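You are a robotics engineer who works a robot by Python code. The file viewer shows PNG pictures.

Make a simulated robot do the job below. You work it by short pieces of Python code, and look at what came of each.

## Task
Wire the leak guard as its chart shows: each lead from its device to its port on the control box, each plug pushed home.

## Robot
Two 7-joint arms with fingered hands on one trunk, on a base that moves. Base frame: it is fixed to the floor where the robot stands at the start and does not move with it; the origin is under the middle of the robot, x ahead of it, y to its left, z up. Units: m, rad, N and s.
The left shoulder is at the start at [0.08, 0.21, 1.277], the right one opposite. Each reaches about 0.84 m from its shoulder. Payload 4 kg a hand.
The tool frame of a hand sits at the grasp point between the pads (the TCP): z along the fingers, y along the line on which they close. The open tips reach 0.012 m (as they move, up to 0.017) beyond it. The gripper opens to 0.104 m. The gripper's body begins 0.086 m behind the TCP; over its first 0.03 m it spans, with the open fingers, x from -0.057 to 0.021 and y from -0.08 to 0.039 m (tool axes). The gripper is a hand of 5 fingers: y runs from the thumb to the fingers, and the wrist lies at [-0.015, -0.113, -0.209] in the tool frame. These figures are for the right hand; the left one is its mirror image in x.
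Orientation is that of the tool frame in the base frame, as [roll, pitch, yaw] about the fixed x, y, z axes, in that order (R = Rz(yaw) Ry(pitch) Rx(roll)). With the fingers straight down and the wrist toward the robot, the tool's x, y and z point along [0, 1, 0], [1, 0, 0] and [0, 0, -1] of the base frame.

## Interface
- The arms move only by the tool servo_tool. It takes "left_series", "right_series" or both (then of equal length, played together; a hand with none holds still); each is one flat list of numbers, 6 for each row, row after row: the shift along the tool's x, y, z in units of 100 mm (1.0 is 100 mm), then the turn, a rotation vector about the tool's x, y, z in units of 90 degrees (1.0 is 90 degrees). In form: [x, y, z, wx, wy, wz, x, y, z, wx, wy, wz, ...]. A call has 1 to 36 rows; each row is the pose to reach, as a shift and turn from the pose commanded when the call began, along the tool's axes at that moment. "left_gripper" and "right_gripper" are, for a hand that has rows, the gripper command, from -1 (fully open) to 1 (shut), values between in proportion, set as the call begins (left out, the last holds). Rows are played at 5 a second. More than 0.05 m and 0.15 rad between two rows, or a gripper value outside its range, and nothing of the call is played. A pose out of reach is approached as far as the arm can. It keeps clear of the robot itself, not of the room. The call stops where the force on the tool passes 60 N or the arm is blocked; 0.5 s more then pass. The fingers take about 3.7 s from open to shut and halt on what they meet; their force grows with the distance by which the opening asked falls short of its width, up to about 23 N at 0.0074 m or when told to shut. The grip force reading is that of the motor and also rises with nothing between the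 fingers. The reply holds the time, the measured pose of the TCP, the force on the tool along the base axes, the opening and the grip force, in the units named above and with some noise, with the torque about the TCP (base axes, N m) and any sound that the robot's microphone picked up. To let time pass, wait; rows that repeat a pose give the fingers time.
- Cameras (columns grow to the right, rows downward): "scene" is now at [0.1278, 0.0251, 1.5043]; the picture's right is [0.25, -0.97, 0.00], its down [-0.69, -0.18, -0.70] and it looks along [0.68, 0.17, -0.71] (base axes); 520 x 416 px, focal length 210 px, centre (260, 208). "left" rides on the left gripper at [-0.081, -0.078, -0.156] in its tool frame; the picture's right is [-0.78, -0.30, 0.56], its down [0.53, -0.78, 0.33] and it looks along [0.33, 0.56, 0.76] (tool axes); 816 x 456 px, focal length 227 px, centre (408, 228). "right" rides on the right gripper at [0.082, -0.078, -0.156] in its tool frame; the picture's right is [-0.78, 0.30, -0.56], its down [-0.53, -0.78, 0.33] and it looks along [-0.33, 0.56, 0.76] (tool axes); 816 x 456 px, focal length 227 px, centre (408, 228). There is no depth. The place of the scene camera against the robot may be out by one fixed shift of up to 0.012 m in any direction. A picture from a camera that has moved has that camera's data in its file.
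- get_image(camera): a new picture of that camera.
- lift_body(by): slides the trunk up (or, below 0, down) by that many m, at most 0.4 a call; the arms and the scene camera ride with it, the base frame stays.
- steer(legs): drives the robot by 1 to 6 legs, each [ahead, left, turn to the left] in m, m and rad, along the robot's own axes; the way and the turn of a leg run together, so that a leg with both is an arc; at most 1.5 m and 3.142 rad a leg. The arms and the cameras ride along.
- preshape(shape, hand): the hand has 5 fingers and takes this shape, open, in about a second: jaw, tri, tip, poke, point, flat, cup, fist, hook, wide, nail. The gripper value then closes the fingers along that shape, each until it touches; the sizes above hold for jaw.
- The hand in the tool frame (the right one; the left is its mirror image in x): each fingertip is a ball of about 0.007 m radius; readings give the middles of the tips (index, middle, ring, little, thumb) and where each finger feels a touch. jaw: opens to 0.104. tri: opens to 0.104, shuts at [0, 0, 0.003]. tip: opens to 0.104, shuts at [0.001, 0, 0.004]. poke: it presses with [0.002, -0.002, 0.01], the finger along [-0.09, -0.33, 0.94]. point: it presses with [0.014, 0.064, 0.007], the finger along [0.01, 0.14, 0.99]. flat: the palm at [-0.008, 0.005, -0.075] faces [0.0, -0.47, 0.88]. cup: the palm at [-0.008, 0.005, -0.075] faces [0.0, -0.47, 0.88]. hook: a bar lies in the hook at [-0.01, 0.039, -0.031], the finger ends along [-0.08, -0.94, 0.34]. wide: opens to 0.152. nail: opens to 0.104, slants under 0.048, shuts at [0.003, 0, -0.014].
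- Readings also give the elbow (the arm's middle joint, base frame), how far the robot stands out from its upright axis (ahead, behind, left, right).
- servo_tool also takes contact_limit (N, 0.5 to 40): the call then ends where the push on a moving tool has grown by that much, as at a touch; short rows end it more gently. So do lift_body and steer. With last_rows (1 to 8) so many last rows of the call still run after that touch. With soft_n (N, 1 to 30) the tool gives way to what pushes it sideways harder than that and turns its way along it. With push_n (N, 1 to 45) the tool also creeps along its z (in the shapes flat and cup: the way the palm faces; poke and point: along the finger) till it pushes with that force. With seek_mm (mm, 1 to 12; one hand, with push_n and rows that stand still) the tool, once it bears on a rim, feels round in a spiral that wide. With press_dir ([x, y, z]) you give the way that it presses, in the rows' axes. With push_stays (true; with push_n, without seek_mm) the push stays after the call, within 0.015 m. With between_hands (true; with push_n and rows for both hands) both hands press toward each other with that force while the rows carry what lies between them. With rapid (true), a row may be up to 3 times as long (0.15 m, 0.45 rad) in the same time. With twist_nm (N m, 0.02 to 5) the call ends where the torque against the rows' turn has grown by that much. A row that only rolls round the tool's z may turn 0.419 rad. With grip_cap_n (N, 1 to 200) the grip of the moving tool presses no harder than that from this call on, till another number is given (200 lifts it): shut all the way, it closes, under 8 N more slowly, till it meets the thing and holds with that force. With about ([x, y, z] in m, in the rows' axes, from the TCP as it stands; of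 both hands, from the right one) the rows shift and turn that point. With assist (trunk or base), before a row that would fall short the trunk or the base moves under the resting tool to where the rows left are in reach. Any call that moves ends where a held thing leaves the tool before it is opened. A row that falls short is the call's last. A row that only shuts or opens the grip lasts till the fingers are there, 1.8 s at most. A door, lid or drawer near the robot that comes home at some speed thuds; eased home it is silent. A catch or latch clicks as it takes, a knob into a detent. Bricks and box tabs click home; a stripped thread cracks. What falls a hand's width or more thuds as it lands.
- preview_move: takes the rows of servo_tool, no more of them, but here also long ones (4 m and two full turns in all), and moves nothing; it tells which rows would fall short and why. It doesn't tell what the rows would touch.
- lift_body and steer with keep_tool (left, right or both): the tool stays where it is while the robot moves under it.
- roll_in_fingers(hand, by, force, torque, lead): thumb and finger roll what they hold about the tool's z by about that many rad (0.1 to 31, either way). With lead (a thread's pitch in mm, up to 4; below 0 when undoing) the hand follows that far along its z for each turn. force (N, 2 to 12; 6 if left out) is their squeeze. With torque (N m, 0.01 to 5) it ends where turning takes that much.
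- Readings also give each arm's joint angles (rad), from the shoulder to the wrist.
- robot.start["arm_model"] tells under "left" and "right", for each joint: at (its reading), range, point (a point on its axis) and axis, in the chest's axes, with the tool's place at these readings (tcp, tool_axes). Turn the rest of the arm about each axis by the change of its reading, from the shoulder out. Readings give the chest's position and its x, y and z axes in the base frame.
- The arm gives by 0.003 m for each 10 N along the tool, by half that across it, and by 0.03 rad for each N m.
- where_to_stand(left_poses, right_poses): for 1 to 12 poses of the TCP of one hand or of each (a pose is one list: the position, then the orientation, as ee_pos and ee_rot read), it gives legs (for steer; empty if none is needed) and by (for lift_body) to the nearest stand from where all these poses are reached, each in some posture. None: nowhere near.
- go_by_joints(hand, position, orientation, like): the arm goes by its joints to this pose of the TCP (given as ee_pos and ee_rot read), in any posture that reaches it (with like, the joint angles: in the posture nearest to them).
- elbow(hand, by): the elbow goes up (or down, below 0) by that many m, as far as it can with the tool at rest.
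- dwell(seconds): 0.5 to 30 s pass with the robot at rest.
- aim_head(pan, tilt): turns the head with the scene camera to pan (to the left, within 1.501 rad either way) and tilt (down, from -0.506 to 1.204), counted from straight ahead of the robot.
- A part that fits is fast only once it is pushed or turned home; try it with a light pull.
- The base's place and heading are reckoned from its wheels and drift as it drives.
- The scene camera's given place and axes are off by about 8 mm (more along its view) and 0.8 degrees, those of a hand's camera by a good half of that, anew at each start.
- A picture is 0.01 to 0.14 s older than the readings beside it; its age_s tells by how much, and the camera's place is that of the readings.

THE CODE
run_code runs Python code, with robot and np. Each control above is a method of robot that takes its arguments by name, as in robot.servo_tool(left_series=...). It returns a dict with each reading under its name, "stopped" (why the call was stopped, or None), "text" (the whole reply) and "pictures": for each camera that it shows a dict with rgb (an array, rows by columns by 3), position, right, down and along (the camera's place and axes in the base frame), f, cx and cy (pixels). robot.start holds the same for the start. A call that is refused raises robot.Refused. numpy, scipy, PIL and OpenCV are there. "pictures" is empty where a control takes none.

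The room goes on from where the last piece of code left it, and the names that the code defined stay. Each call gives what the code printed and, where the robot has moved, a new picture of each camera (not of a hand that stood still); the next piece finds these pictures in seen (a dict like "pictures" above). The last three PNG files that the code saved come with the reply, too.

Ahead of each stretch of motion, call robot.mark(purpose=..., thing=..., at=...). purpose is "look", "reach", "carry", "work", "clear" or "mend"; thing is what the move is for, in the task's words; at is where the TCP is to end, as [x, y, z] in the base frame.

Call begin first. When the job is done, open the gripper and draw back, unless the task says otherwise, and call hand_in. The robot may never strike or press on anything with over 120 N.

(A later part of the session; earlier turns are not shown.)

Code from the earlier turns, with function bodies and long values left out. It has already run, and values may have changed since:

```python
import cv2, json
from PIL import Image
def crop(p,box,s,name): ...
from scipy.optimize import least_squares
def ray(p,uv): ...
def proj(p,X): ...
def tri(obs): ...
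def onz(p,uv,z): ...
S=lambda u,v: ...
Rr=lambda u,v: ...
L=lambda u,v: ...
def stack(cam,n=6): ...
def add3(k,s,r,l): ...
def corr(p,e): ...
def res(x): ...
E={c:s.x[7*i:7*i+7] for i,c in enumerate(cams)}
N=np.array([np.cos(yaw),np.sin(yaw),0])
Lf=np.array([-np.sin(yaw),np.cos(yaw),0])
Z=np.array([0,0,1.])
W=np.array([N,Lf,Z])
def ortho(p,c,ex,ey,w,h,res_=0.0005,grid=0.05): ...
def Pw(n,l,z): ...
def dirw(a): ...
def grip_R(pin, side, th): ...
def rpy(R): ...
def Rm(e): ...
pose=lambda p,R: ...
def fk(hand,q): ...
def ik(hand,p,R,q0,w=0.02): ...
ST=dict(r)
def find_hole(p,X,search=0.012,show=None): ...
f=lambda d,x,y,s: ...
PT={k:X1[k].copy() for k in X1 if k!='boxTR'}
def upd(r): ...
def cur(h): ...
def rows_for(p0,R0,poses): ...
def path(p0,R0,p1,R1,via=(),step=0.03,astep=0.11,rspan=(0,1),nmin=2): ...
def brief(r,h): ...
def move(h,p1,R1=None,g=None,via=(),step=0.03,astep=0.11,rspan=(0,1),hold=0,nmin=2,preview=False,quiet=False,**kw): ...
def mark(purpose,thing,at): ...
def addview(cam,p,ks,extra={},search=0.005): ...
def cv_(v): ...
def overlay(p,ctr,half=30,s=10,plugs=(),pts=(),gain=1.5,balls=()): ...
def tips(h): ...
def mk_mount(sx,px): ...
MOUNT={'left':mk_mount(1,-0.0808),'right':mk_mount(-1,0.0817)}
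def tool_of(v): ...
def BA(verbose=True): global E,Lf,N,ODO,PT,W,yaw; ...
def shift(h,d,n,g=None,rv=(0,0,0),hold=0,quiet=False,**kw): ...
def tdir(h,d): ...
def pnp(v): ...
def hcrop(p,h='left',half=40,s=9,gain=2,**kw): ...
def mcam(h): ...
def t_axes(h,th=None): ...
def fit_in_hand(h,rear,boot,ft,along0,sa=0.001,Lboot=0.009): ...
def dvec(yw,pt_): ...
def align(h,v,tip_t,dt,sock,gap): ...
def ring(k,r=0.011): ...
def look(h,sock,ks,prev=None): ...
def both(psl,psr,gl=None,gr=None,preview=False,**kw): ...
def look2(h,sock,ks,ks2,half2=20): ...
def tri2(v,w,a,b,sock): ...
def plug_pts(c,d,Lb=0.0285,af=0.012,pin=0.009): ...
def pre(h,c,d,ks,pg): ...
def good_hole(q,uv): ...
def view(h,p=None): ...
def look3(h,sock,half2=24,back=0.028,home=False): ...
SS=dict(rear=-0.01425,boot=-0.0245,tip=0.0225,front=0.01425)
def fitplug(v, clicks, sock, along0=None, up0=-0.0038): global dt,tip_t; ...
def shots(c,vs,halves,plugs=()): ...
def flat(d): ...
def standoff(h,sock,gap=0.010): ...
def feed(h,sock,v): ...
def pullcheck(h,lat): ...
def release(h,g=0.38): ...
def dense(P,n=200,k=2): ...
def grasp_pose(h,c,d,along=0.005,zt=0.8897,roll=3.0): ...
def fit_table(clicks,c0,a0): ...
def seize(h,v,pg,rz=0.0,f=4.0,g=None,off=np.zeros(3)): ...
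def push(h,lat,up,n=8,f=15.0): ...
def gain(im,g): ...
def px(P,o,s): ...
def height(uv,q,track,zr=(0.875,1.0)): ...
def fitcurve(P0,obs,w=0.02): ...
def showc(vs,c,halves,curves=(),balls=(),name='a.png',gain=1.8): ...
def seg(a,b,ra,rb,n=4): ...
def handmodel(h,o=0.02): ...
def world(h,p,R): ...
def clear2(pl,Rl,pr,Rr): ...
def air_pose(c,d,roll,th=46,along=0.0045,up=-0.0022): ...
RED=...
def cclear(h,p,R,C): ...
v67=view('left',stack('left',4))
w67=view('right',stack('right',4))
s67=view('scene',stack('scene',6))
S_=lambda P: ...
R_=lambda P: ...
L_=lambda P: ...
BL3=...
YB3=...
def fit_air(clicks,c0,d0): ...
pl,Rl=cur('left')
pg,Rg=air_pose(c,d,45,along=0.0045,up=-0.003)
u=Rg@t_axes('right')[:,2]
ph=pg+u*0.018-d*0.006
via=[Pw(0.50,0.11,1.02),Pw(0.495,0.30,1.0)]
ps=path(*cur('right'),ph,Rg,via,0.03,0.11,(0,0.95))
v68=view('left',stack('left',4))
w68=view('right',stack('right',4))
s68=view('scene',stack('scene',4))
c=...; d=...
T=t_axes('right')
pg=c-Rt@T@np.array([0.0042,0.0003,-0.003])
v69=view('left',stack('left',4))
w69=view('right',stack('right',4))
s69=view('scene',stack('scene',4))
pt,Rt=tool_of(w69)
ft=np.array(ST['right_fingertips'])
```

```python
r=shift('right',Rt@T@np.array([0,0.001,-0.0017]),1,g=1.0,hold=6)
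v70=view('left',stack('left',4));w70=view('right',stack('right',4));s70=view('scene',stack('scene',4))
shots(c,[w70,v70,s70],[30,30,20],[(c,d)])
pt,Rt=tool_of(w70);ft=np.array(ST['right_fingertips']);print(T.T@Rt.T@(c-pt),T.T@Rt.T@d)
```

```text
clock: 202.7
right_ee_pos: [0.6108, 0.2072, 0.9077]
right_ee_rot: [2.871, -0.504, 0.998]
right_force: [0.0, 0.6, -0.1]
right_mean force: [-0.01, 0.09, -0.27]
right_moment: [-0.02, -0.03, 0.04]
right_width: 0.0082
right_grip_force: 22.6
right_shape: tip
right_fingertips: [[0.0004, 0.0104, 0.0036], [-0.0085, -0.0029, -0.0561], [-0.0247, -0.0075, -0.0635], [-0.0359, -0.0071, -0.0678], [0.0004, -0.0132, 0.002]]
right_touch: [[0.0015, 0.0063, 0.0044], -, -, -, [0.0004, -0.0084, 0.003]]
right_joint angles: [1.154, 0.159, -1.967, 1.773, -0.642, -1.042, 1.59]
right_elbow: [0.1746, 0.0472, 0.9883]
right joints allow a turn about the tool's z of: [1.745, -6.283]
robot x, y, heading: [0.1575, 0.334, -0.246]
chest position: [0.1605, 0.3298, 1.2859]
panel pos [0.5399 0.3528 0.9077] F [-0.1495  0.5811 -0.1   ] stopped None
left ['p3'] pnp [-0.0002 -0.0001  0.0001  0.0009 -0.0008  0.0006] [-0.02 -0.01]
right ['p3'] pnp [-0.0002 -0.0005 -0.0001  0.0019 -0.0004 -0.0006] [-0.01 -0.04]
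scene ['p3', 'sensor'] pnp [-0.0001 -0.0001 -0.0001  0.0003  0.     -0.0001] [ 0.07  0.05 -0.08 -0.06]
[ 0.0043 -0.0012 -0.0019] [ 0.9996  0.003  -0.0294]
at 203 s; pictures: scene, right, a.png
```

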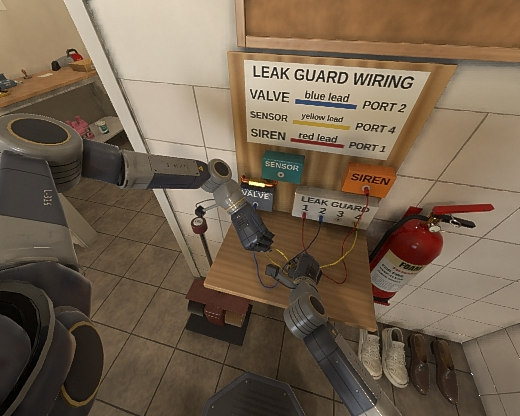

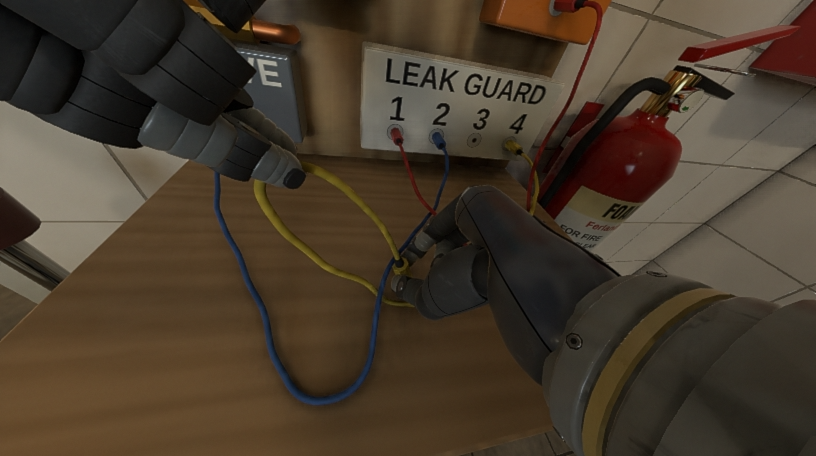

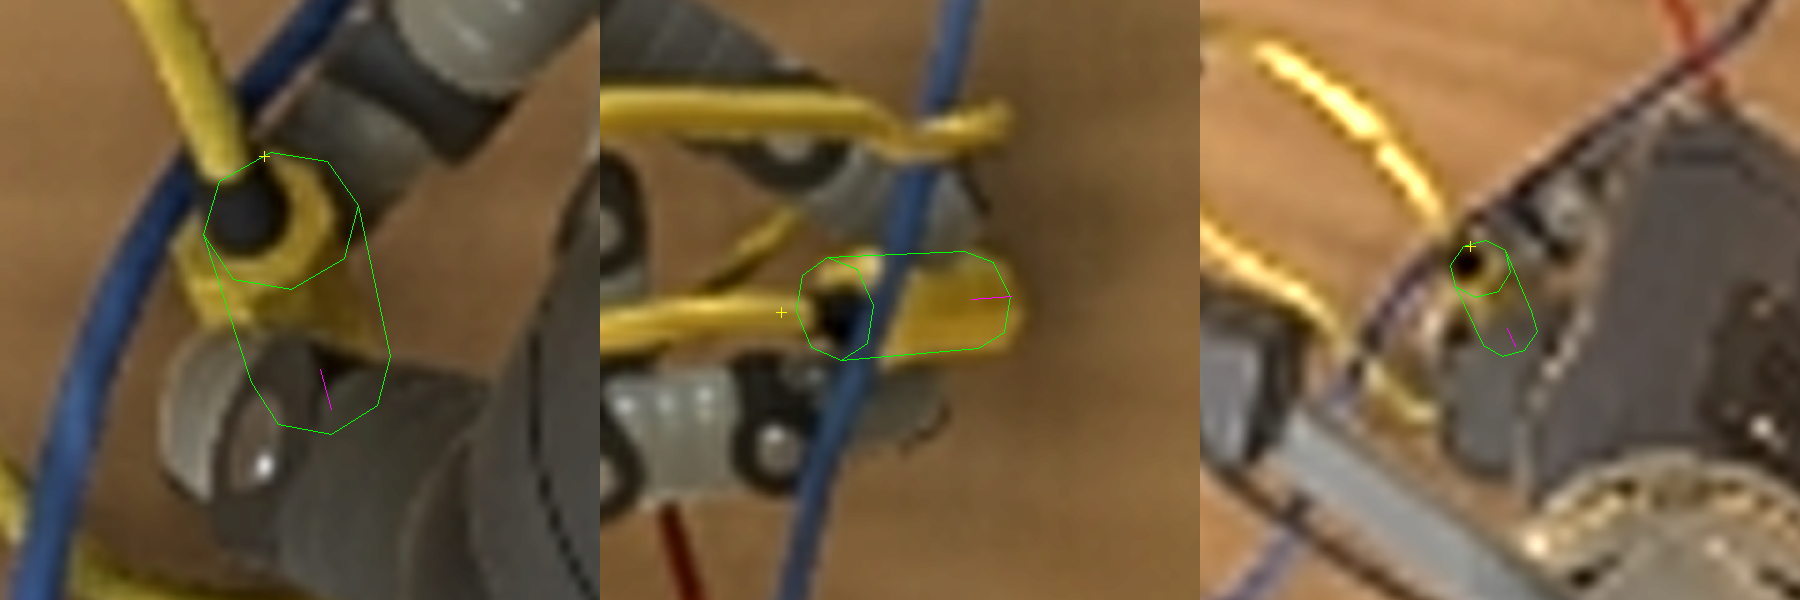

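```python
c2,d2=fit_air([(w70,'boot',(235,178)),(w70,'rear',(252,235)),(v70,'boot',(805,320)),(v70,'rear',(848,312)),(v70,'front',(985,300)),(s70,'boot',(1458,248)),(s70,'rear',(1475,272))],c,d)
cH=T.T@Rt.T@(c2-pt);print(cH,T.T@Rt.T@d2)
shots(c,[w70,v70,s70],[30,30,20],[(c2,d2)])
tip_t=Rt.T@(c2+d2*0.0233-pt);dt=Rt.T@d2
p1,Ri=standoff('right','sensor');print(W@p1,W@(p1+Ri@[-0.015,-0.113,-0.209]),W@(p1+Ri@[0.082,-0.078,-0.156]))
# left hand: a resting place whose camera sees the sensor socket from the side
mL=corr(MOUNT['left'],E['left'])
def camat(p,R): 
    q=dict(mL);q['position']=p+R@mL['position']
    for k in('right','down','along'):q[k]=R@mL[k]
    return q
for P,a,th in [((0.58,0.57,1.05),-45,40),((0.60,0.58,1.05),-30,42),((0.62,0.59,1.05),-20,42),((0.64,0.59,1.05),-30,42),((0.66,0.60,1.04),-10,42)]:
    R=grip_R(dirw(a),-1,th);q=camat(Pw(*P),R);print(P,a,'cam',W@q['position'],'px',proj(q,PT['sensor']-N*0.03),proj(q,PT['sensor']),proj(q,PT['p3']),'wrist',W@(Pw(*P)+R@[0.015,-0.113,-0.209]),clear2(Pw(*P),R,p1,Ri))
```

```text
[0.5414 0.3554 0.9005] [ 0.1131 -0.3328 -0.9362] [-0.1 -0.9  0.7 -0.4  0.1 -1.3  1.2 -0.6  0.  -0.   0.1 -0.  -0.3 -0.2 -0.   0.1]
[ 0.006  -0.0017 -0.0035] [0.9997 0.0231 0.0058]
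[0.6992 0.4432 1.106 ] [0.5583 0.3322 1.2625] [0.5292 0.3676 1.156 ]
(0.58, 0.57, 1.05) -45 cam [0.5145 0.7499 1.1162] px [339.4251 342.5669] [341.2518 362.3425] [394.9489 287.2925] wrist [0.573  0.7368 1.2197] (np.float64(0.082), 24, 7)
(0.6, 0.58, 1.05) -30 cam [0.4883 0.7379 1.1101] px [337.7627 292.4805] [339.5182 308.3457] [392.4176 238.6029] wrist [0.545  0.7422 1.2154] (np.float64(0.076), 24, 7)
(0.62, 0.59, 1.05) -20 cam [0.4825 0.7261 1.1101] px [333.4918 257.6617] [335.0644 272.5244] [389.4846 204.4064] wrist [0.5377 0.7402 1.2154] (np.float64(0.072), 24, 5)
(0.64, 0.59, 1.05) -30 cam [0.5283 0.7479 1.1101] px [334.6583 266.1013] [336.5479 283.1237] [391.2525 223.0366] wrist [0.585  0.7522 1.2154] (np.float64(0.069), 24, 5)
(0.66, 0.6, 1.04) -10 cam [0.501  0.7102 1.1001] px [320.8632 213.4171] [322.9166 229.4235] [385.3271 160.7542] wrist [0.5529 0.7336 1.2054] (np.float64(0.07), 24, 3)
at 203 s; pictures: a.png
```

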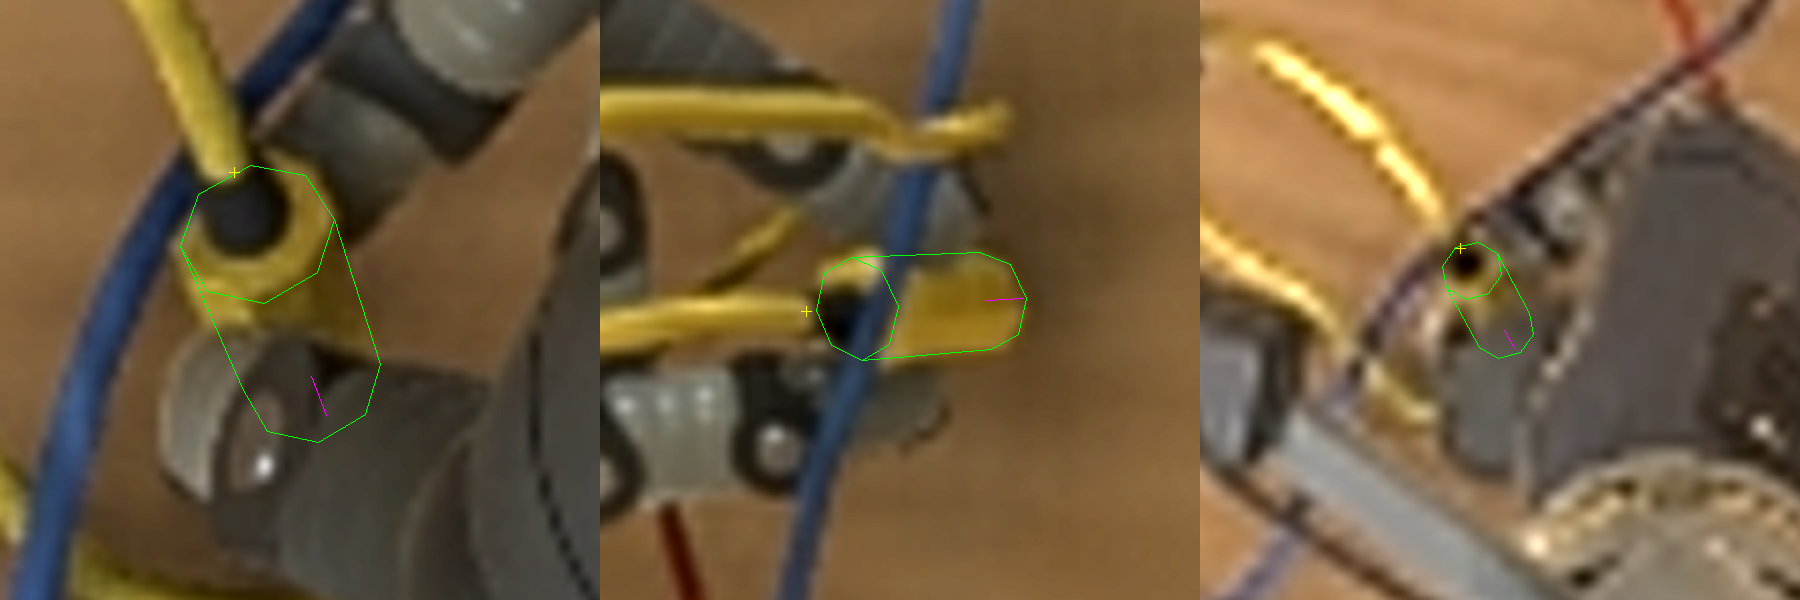

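```python
pl2,Rl2=Pw(0.56,0.575,1.07),grip_R(dirw(-50),-1,40)
q=camat(pl2,Rl2);print(proj(q,PT['sensor']-N*0.05),proj(q,PT['sensor']),proj(q,PT['p3']))
pl,Rl=cur('left');psl=[(pl,Rl)]*3+path(pl,Rl,pl2,Rl2,[pl+Pw(0.0,0.045,0.035)],0.025)
print([clear2(p,R,*cur('right'))[0] for p,R in psl])
print(robot.preview_move(left_series=rows_for(pl,Rl,psl))['text'])
pr,Rr=cur('right');viaR=[Pw(0.525,0.335,0.96),Pw(0.56,0.36,1.02),Pw(0.62,0.43,1.10)]
psr=path(pr,Rr,p1,Ri,viaR,0.025,0.12,(0.0,0.88))
for p,R in psr[::2]:print(W@p,W@R@dt,W@R@T[:,2],clear2(pl2,Rl2,p,R)[0],cclear('right',p,R,RED),W@(p+R@[-0.015,-0.113,-0.209]))
print(len(psr),robot.preview_move(right_series=rows_for(pr,Rr,psr))['text'])
```

```text
[355.4341 348.6855] [358.6366 383.1023] [404.8902 306.1489]
[np.float64(0.029), np.float64(0.029), np.float64(0.029), np.float64(0.031), np.float64(0.036), np.float64(0.045), np.float64(0.058), np.float64(0.075), np.float64(0.095), np.float64(0.116), np.float64(0.135), np.float64(0.152), np.float64(0.163)]
every row is in reach
left fingertips at the last pose, as now bent (base frame): [[0.682, 0.41, 1.065], [0.674, 0.445, 1.12], [0.68, 0.438, 1.136], [0.684, 0.432, 1.147], [0.694, 0.416, 1.066]]
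[0.5391 0.3518 0.911 ] [ 0.1324 -0.3544 -0.9257] [-0.4566 -0.8524  0.2547] 0.165 0.034 [0.3521 0.3113 1.0527]
[0.5374 0.3494 0.9207] [ 0.19   -0.4069 -0.8935] [-0.3973 -0.8661  0.3034] 0.172 0.04 [0.3495 0.3042 1.0598]
[0.5369 0.3479 0.9343] [ 0.273  -0.467  -0.8411] [-0.3176 -0.8714  0.3738] 0.18 0.045 [0.3486 0.2959 1.0704]
[0.5392 0.3487 0.9514] [ 0.3783 -0.5201 -0.7658] [-0.2252 -0.8571  0.4633] 0.188 0.054 [0.3515 0.2881 1.0847]
[0.5451 0.3529 0.9716] [ 0.4994 -0.5518 -0.6679] [-0.13   -0.8138  0.5664] 0.189 0.068 [0.3596 0.2824 1.1031]
[0.5552 0.361  0.9939] [ 0.6264 -0.5504 -0.5519] [-0.0431 -0.7365  0.675 ] 0.165 0.084 [0.3738 0.2801 1.1252]
[0.5695 0.3726 1.0175] [ 0.7475 -0.5095 -0.4262] [ 0.0248 -0.6266  0.779 ] 0.14 0.095 [0.394  0.2819 1.1503]
[0.5875 0.3868 1.0406] [ 0.8511 -0.4298 -0.3014] [ 0.0662 -0.4915  0.8683] 0.116 0.108 [0.4193 0.2877 1.177 ]
[0.608  0.4019 1.0618] [ 0.9288 -0.3191 -0.1883] [ 0.078  -0.3435  0.9359] 0.097 0.123 [0.448  0.2965 1.2031]
[0.6299 0.416  1.0793] [ 0.9771 -0.1903 -0.095 ] [ 0.0628 -0.1966  0.9785] 0.084 0.138 [0.478  0.3068 1.2265]
[0.6516 0.4277 1.0923] [ 0.9979 -0.0588 -0.0256] [ 0.0277 -0.0636  0.9976] 0.079 0.151 [0.5072 0.3168 1.2456]
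[0.6715 0.436  1.1005] [1.     0.0093 0.0023] [ 0.0035 -0.      1.    ] 0.081 0.16 [0.5306 0.3249 1.2569]
[0.6879 0.4409 1.1046] [1.     0.0093 0.0023] [ 0.0035 -0.      1.    ] 0.088 0.164 [0.547  0.3299 1.261 ]
[0.6992 0.4432 1.106 ] [1.     0.0093 0.0023] [ 0.0035 -0.      1.    ] 0.094 0.166 [0.5583 0.3322 1.2625]
27 every row is in reach
right fingertips at the last pose, as now bent (base frame): [[0.792, 0.264, 1.103], [0.753, 0.262, 1.151], [0.758, 0.256, 1.168], [0.762, 0.255, 1.18], [0.785, 0.243, 1.105]]
at 203 s; pictures: scene
```

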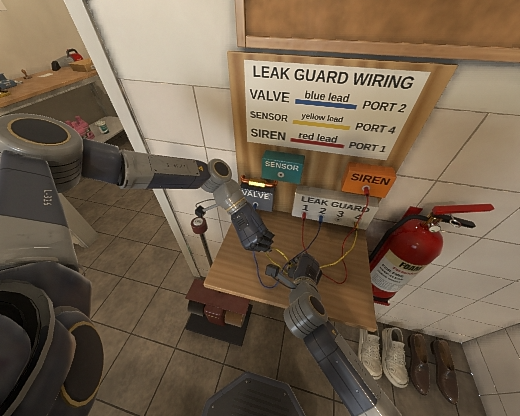

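```python
mark('clear','yellow lead',pl2)
r=upd(robot.servo_tool(left_series=rows_for(pl,Rl,psl),left_gripper=0.33));brief(r,'left');print(r['right_width'],r['right_grip_force'])
v71=view('left');w71=view('right');s71=view('scene')
crop(gain(s71['p']['rgb'],1.3),(230,190,360,320),7,'a.png')
crop(gain(w71['p']['rgb'],1.8),(120,60,620,456),2,'b.png')
crop(gain(v71['p']['rgb'],1.9),(340,160,600,400),4,'c.png')
```

```text
clock: 207.0
left_ee_pos: [0.6866, 0.415, 1.0694]
left_ee_rot: [3.14, -0.694, -1.129]
left_force: [-0.5, 0.6, -0.7]
left_moment: [0.02, -0.01, -0.02]
left_width: 0.0379
left_grip_force: 0.0
left_shape: tip
left_fingertips: [[0.0002, 0.0251, 0.0047], [0.0069, -0.0041, -0.0471], [0.0251, -0.0064, -0.0544], [0.0362, -0.0087, -0.0621], [0.0, -0.0258, 0.0029]]
left_joint angles: [0.977, 1.717, -1.939, 1.295, -0.374, 1.33, 0.421]
left_elbow: [0.4915, 0.7256, 1.3371]
left joints allow a turn about the tool's z of: [0.175, -4.712]
robot x, y, heading: [0.1575, 0.334, -0.246]
chest position: [0.1607, 0.33, 1.2853]
panel pos [0.5616 0.573  1.0694] F [-0.6337  0.4565 -0.7   ] stopped None
0.0069 23.1
left ['sensor'] pnp [ 0.0001  0.0004 -0.0002 -0.0019  0.     -0.0004] [0.01 0.03]
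right ['p3'] pnp [-0.0002 -0.0005 -0.0001  0.0019 -0.0005 -0.0007] [-0.02 -0.04]
scene ['sensor'] pnp [-0.     -0.0001 -0.      0.0005 -0.0001 -0.0001] [-0.   -0.01]
at 207 s; pictures: scene, left, a.png, b.png, c.png
```

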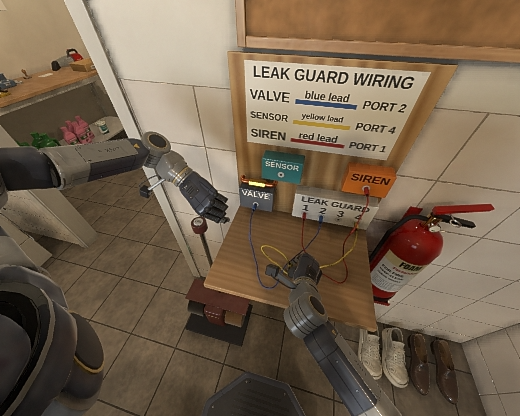

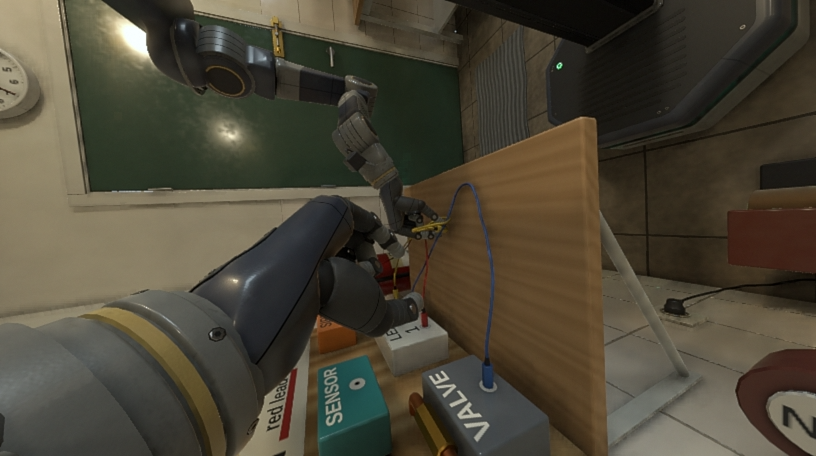

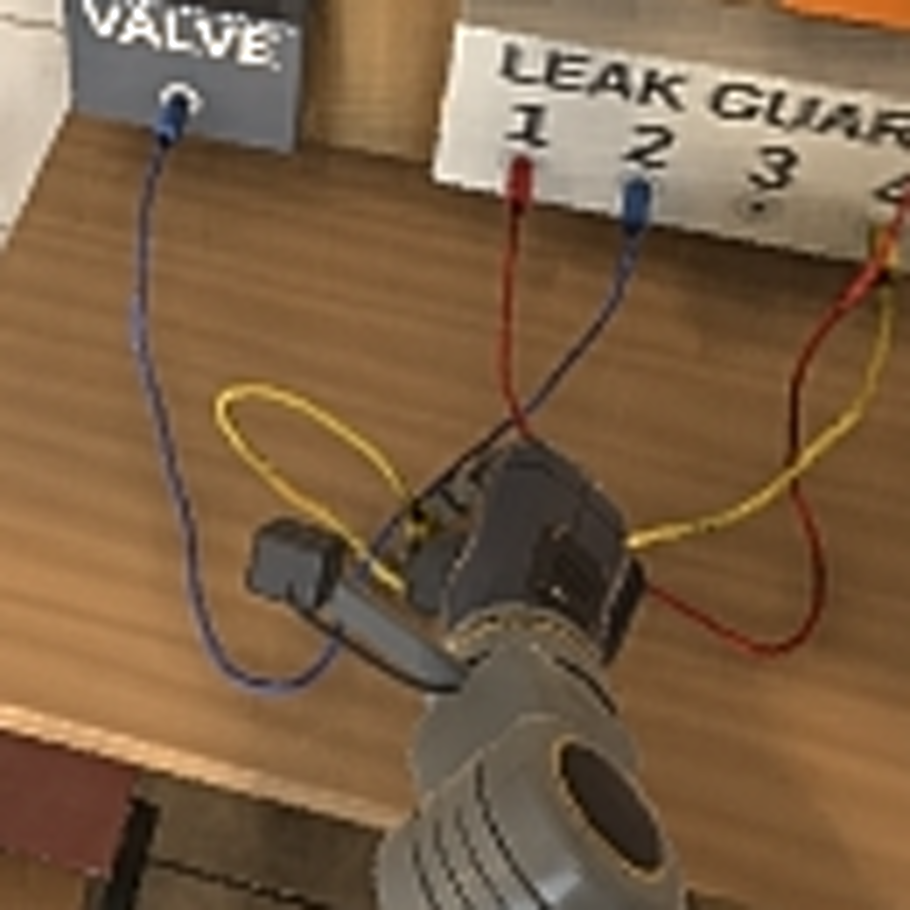

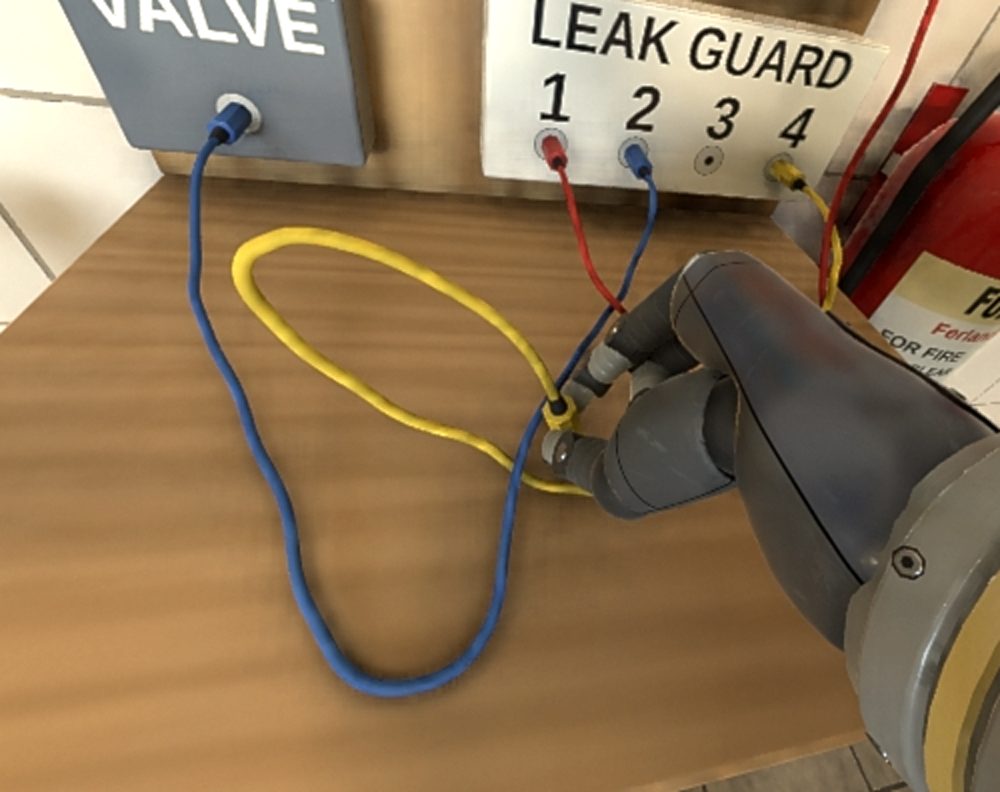

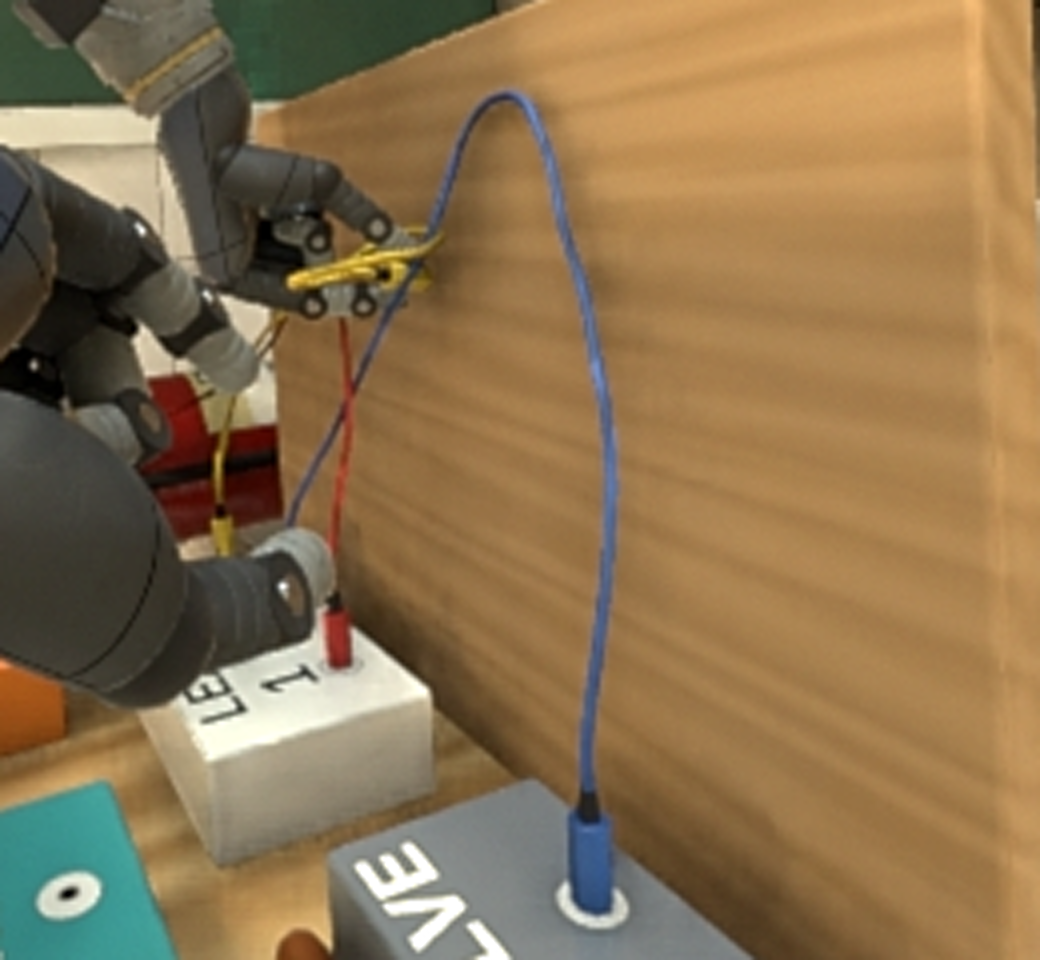

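```python
mark('carry','yellow lead plug to SENSOR',p1)
pr,Rr=cur('right');psr=path(pr,Rr,p1,Ri,viaR,0.025,0.12,(0.0,0.88))
r=upd(robot.servo_tool(right_series=rows_for(pr,Rr,psr[:13])));brief(r,'right')
v72=view('left');w72=view('right');s72=view('scene')
crop(gain(s72['p']['rgb'],1.3),(230,180,370,320),7,'a.png')
crop(gain(w72['p']['rgb'],1.8),(220,100,620,456),3,'b.png')
crop(gain(v72['p']['rgb'],1.9),(340,160,600,400),4,'c.png')
```

```text
clock: 210.1
right_ee_pos: [0.6452, 0.2206, 1.0175]
right_ee_rot: [2.657, 0.256, 1.895]
right_force: [0.0, -0.2, -0.1]
right_moment: [0.0, 0.02, -0.01]
right_width: 0.0069
right_grip_force: 23.3
right_shape: tip
right_fingertips: [[0.0004, 0.0104, 0.0036], [-0.0077, -0.0025, -0.0594], [-0.0259, -0.0059, -0.0661], [-0.0367, -0.0044, -0.0709], [0.0004, -0.0132, 0.002]]
right_touch: [[0.0006, 0.0043, 0.0044], -, -, -, [0.0008, -0.0081, 0.0032]]
right_joint angles: [0.675, 0.787, -1.653, 1.948, -0.065, -0.983, 0.679]
right_elbow: [0.3024, -0.0749, 1.0762]
right joints allow a turn about the tool's z of: [3.665, -0.873]
robot x, y, heading: [0.1575, 0.334, -0.246]
chest position: [0.1616, 0.3294, 1.285]
panel pos [0.5699 0.3744 1.0175] F [ 0.0498 -0.1937 -0.1   ] stopped None
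left ['sensor'] pnp [ 0.0001  0.0004 -0.0002 -0.0019  0.     -0.0004] [0.01 0.03]
right ['p3', 'sensor'] pnp [-0.0003 -0.0003  0.0002  0.0013 -0.001  -0.0008] [ 0.01 -0.03 -0.04 -0.  ]
scene ['p3', 'sensor'] pnp [-0.0001 -0.0001 -0.0001  0.0002 -0.      0.0002] [ 0.04  0.07 -0.05 -0.08]
at 210 s; pictures: scene, right, a.png, b.png, c.png
```

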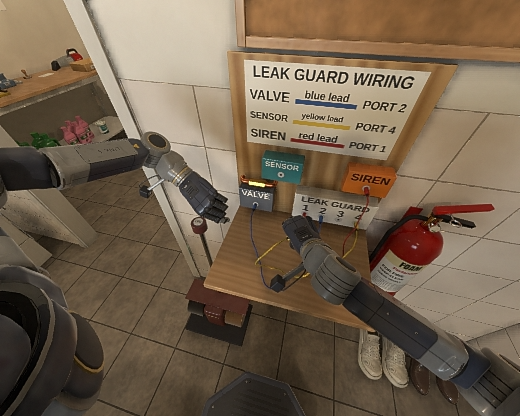

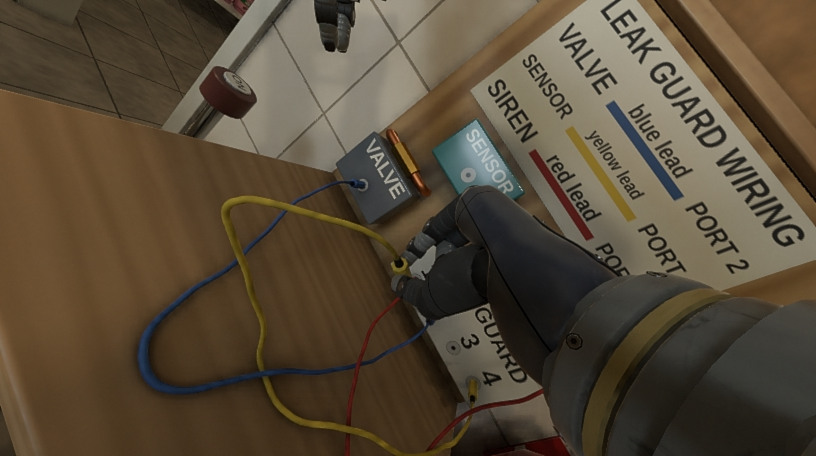

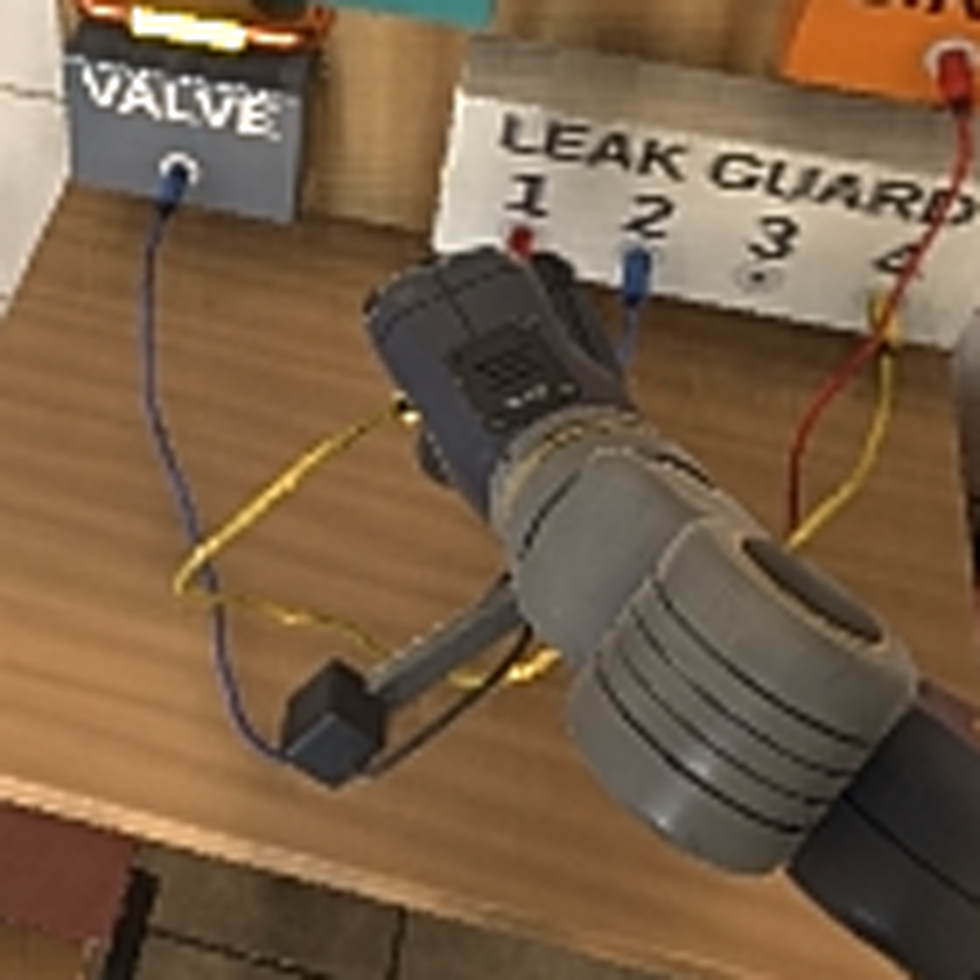

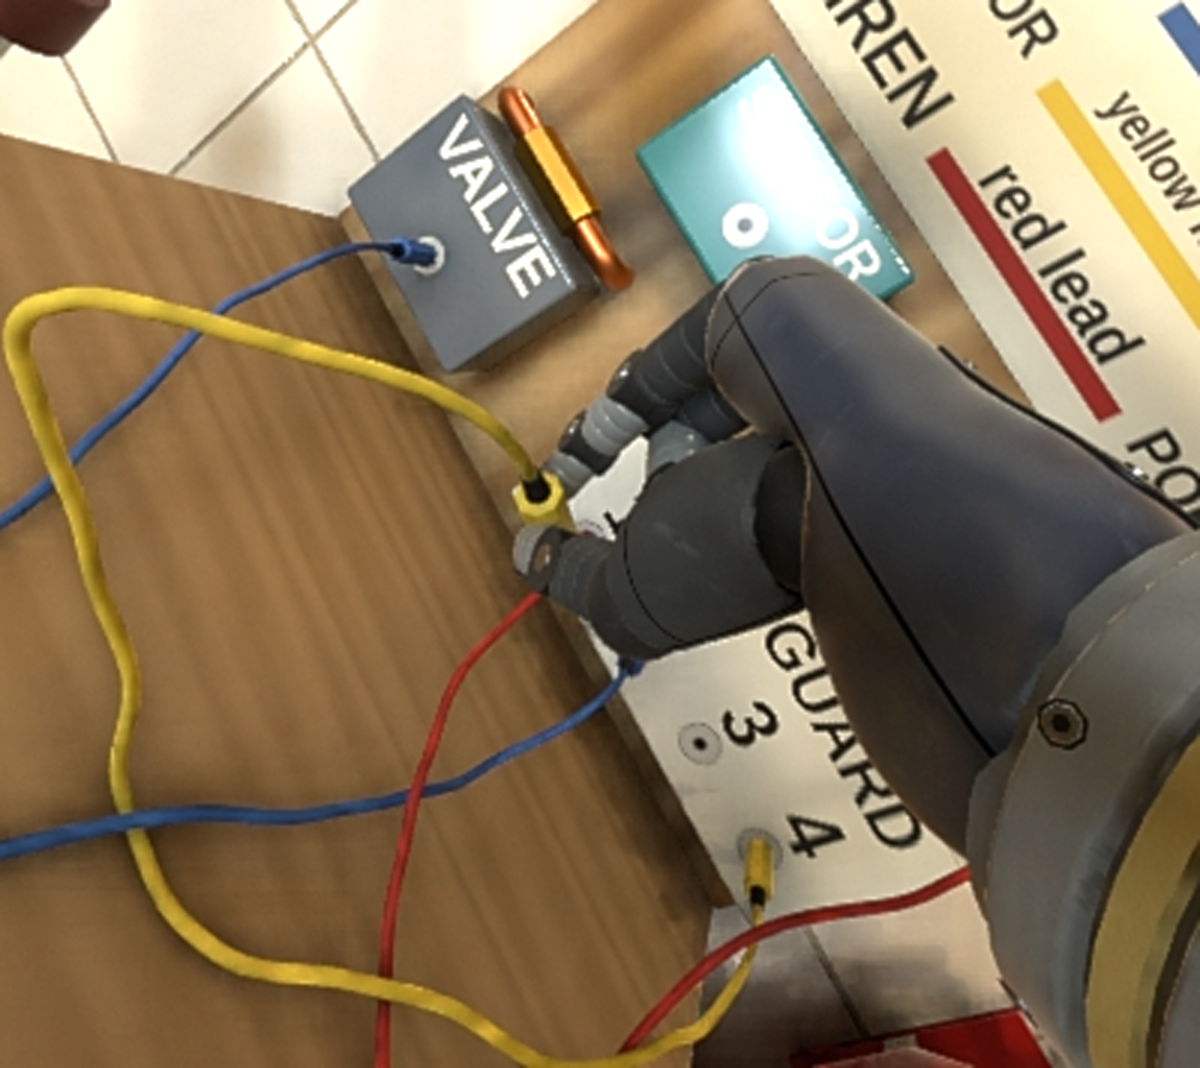

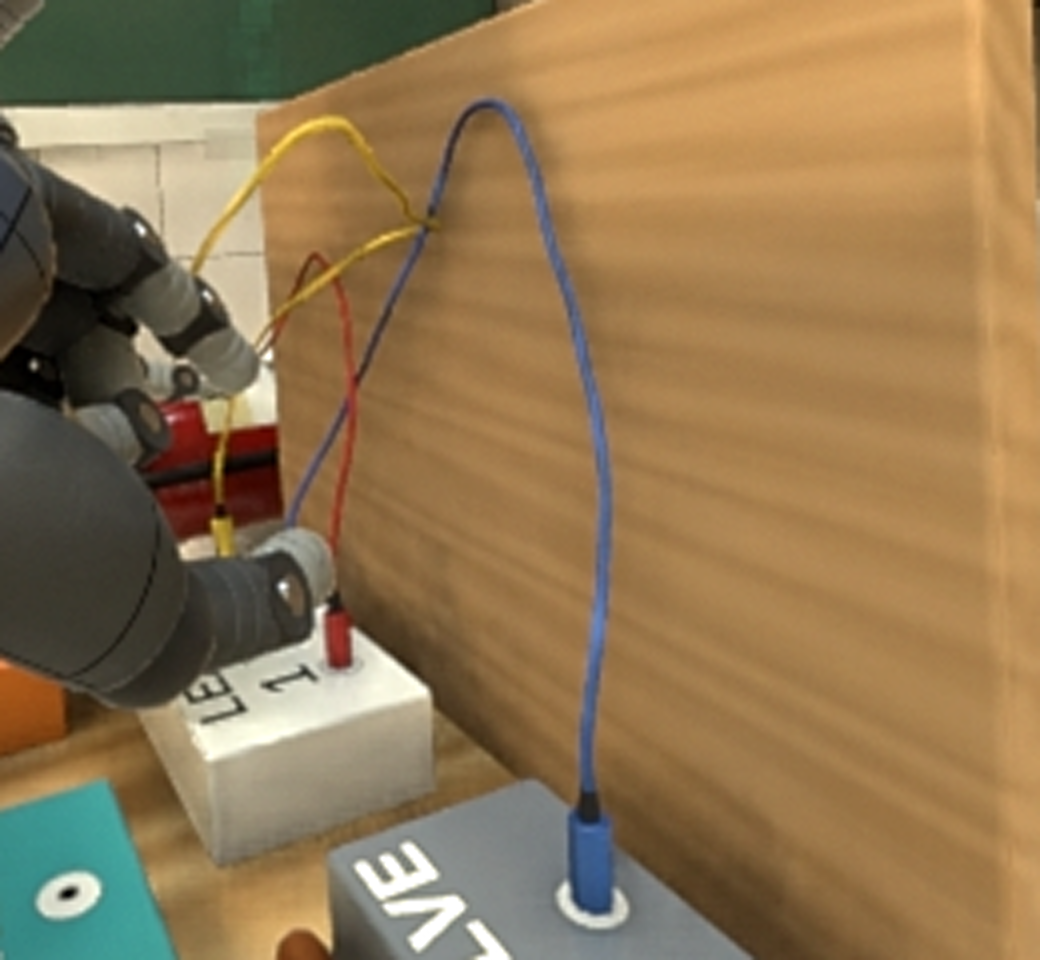

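```python
r=upd(robot.servo_tool(right_series=rows_for(*cur('right'),psr[13:]+[psr[-1]])));brief(r,'right')
v73,w73=look3('right','sensor',half2=30)
```

```text
clock: 213.2
right_ee_pos: [0.787, 0.2533, 1.1055]
right_ee_rot: [-3.141, 0.8, 2.877]
right_force: [0.2, 0.1, 0.0]
right_moment: [0.0, -0.03, -0.02]
right_width: 0.0069
right_grip_force: 23.4
right_shape: tip
right_fingertips: [[0.0004, 0.0104, 0.0036], [-0.0077, -0.0025, -0.0594], [-0.0259, -0.0059, -0.0661], [-0.0367, -0.0044, -0.0709], [0.0004, -0.0132, 0.002]]
right_touch: [[0.0014, 0.0044, 0.0039], -, -, -, [0.0014, -0.0081, 0.0042]]
right_joint angles: [0.258, 1.641, -1.733, 1.363, 1.155, -0.525, -0.414]
right_elbow: [0.4349, -0.0536, 1.3098]
right joints allow a turn about the tool's z of: [3.665, -2.443]
robot x, y, heading: [0.1575, 0.334, -0.246]
chest position: [0.1612, 0.3306, 1.2856]
panel pos [0.6991 0.4414 1.1055] F [0.1688 0.1467 0.    ] stopped None
right [] left ['sensor'] pnp [-0.      0.0004 -0.0002 -0.0018 -0.0002 -0.0002] [-0.    0.03]
tool [0.6988 0.4419 1.1052]
at 213 s; pictures: scene, right, a.png
```

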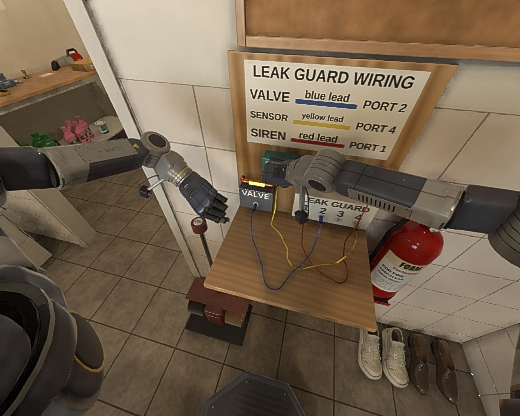

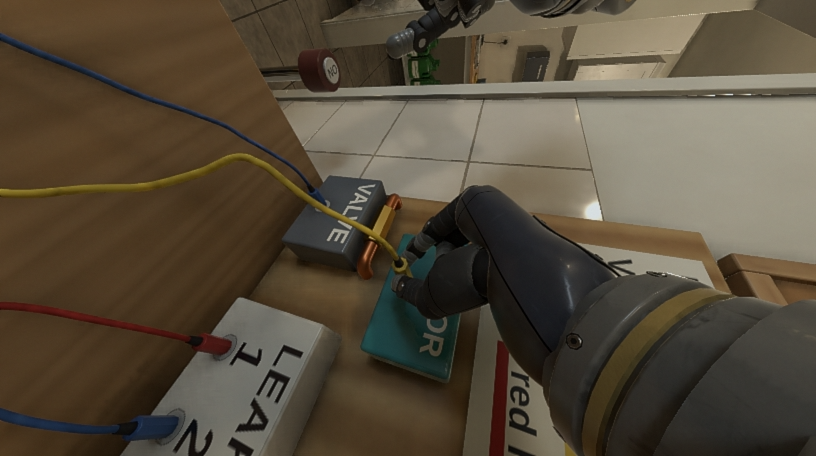

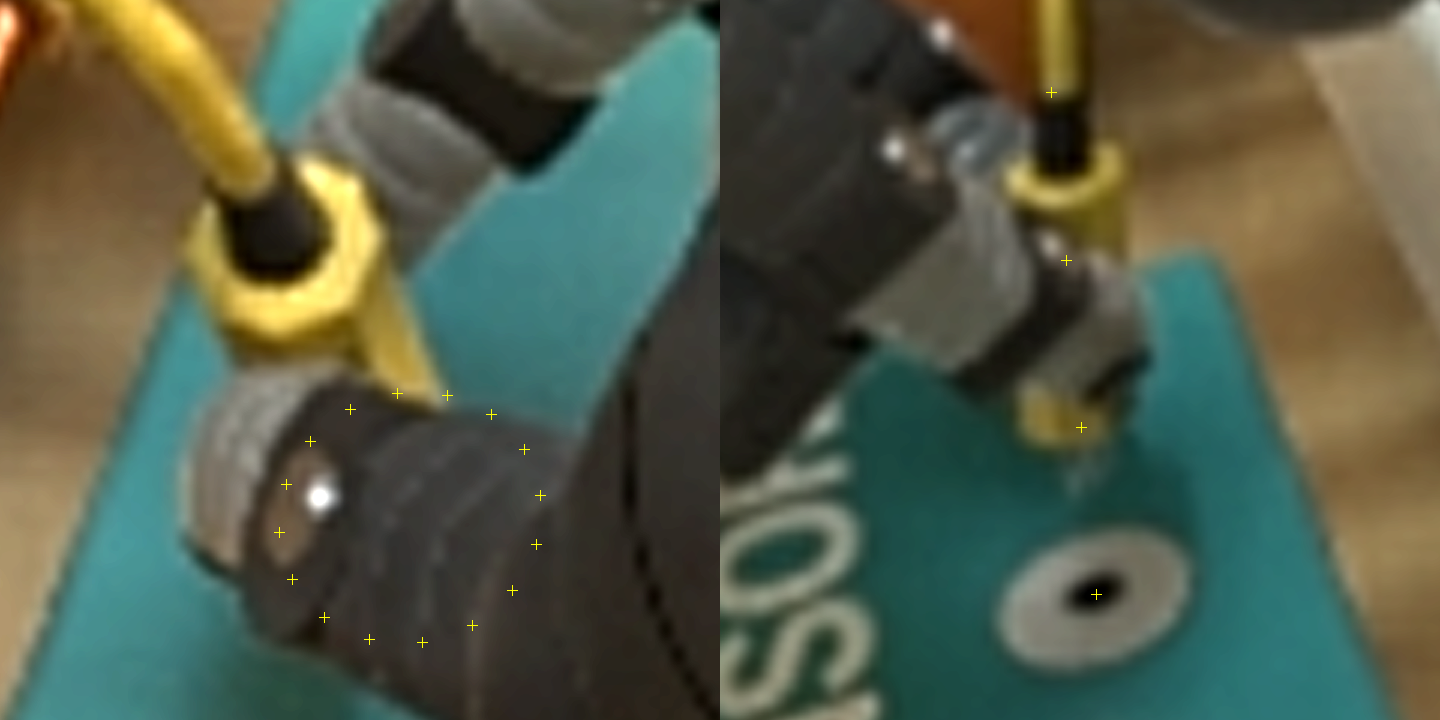

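```python
o1=ortho(cv_(w72),PT['sensor'],-Lf,-Z,0.14,0.14,0.0002);o2=ortho(cv_(v73),PT['sensor'],-Lf,-Z,0.14,0.14,0.0002)
Image.fromarray(np.hstack([gain(o1,1.3),gain(o2,2.2)])).save('b.png')
w73b=view('left',stack('left',16))
a,o_=overlay(cv_(w73b),PT['sensor']-N*0.028,30,12,gain=3.2);print(o_,w73['o']);Image.fromarray(a).save('c.png')
```

```text
left ['sensor'] pnp [-0.      0.0004 -0.0002 -0.0019 -0.0002 -0.0002] [-0.    0.03]
(np.int64(326), np.int64(334)) (np.int64(326), np.int64(334))
at 213 s; pictures: b.png, c.png
```

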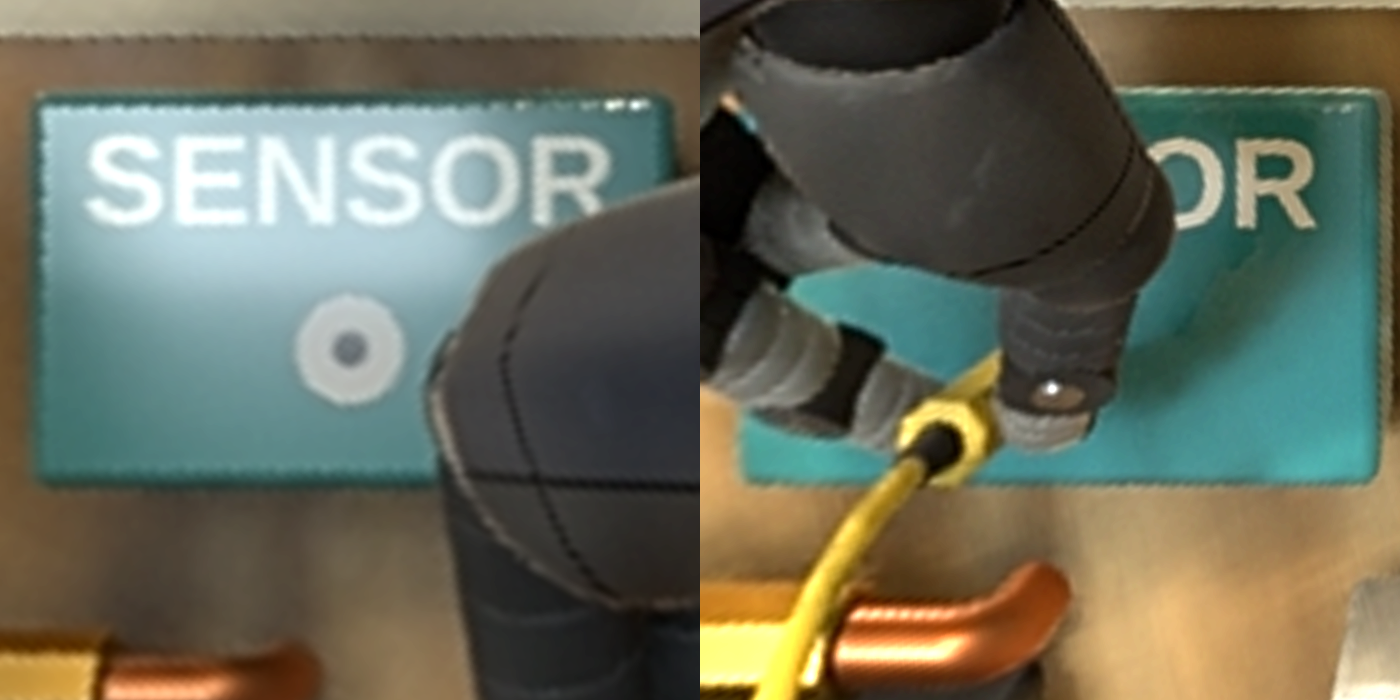

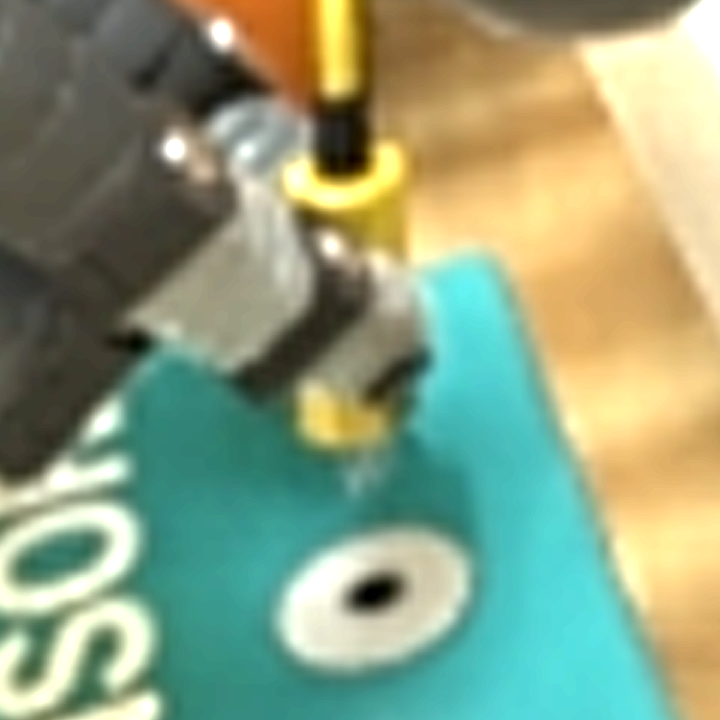

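```python
ref=cv2.cvtColor(o1,cv2.COLOR_RGB2GRAY).astype(np.float32);ref=o1[...,0].astype(np.float32)
hp=lambda a:cv2.GaussianBlur(a,(0,0),2)-cv2.GaussianBlur(a,(0,0),14)
TPL=hp(ref)[122:196,488:622];PT['R']=PT['sensor']-Lf*(555-350)*0.0002-Z*(159-350)*0.0002
def reg(v):
    q=corr(v['p'],E[v['cam']]);o=ortho(q,PT['sensor'],-Lf,-Z,0.14,0.14,0.0002)[...,0].astype(np.float32)
    m=cv2.matchTemplate(hp(o)[122-20:196+20,488-20:622+20],TPL,cv2.TM_CCOEFF_NORMED);_,sc,_,(dx,dy)=cv2.minMaxLoc(m);dx-=20;dy-=20;print('reg',round(sc,2),dx,dy)
    if sc>0.6:v['obs']['R']=proj(q,PT['R']-Lf*dx*0.0002-Z*dy*0.0002);pnp(v)
    return v
reg(v73);print(W@tool_of(v73)[0])
fitplug(v73,[(v73,'rear',(285,245),0),(v73,'boot',(250,185),0),(v73,'edge',(432,375),0),(w73,'rear',(1066,175),720),(w73,'boot',(1060,100),720),(w73,'front',(1073,412),720),(w73,'tip',(1080,487),720)],'sensor',0.006,-0.0035)
dd,rv=align('right',v73,tip_t,dt,'sensor',0.003);print(W@dd,np.degrees(W@rv))
```

```text
reg 0.98 4 3
pnp [ 0.0006 -0.0004  0.0001  0.0008  0.0009 -0.0005] [ 0.02 -0.02]
[0.6987 0.4427 1.1058]
centre [ 0.0052 -0.0021 -0.0036] yaw,pitch [1.0447 2.3754] +- [0.8397 0.5199] tip [ 0.0285 -0.0017 -0.0026] res [-0.   1.5  0.5 -2.   0.1 -0.2  0.7  0.2 -2.2  0.8  1.7 -0.1  0.5 -2.  -0.3  0.1  0.2 -0.8]
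tip-sock [-0.0114 -0.0011  0.0007] dir [0.9991 0.0055 0.0419]
[0.0085 0.0012 0.0005] [-0.      2.4026 -0.3154]
at 213 s; pictures: b.png
```

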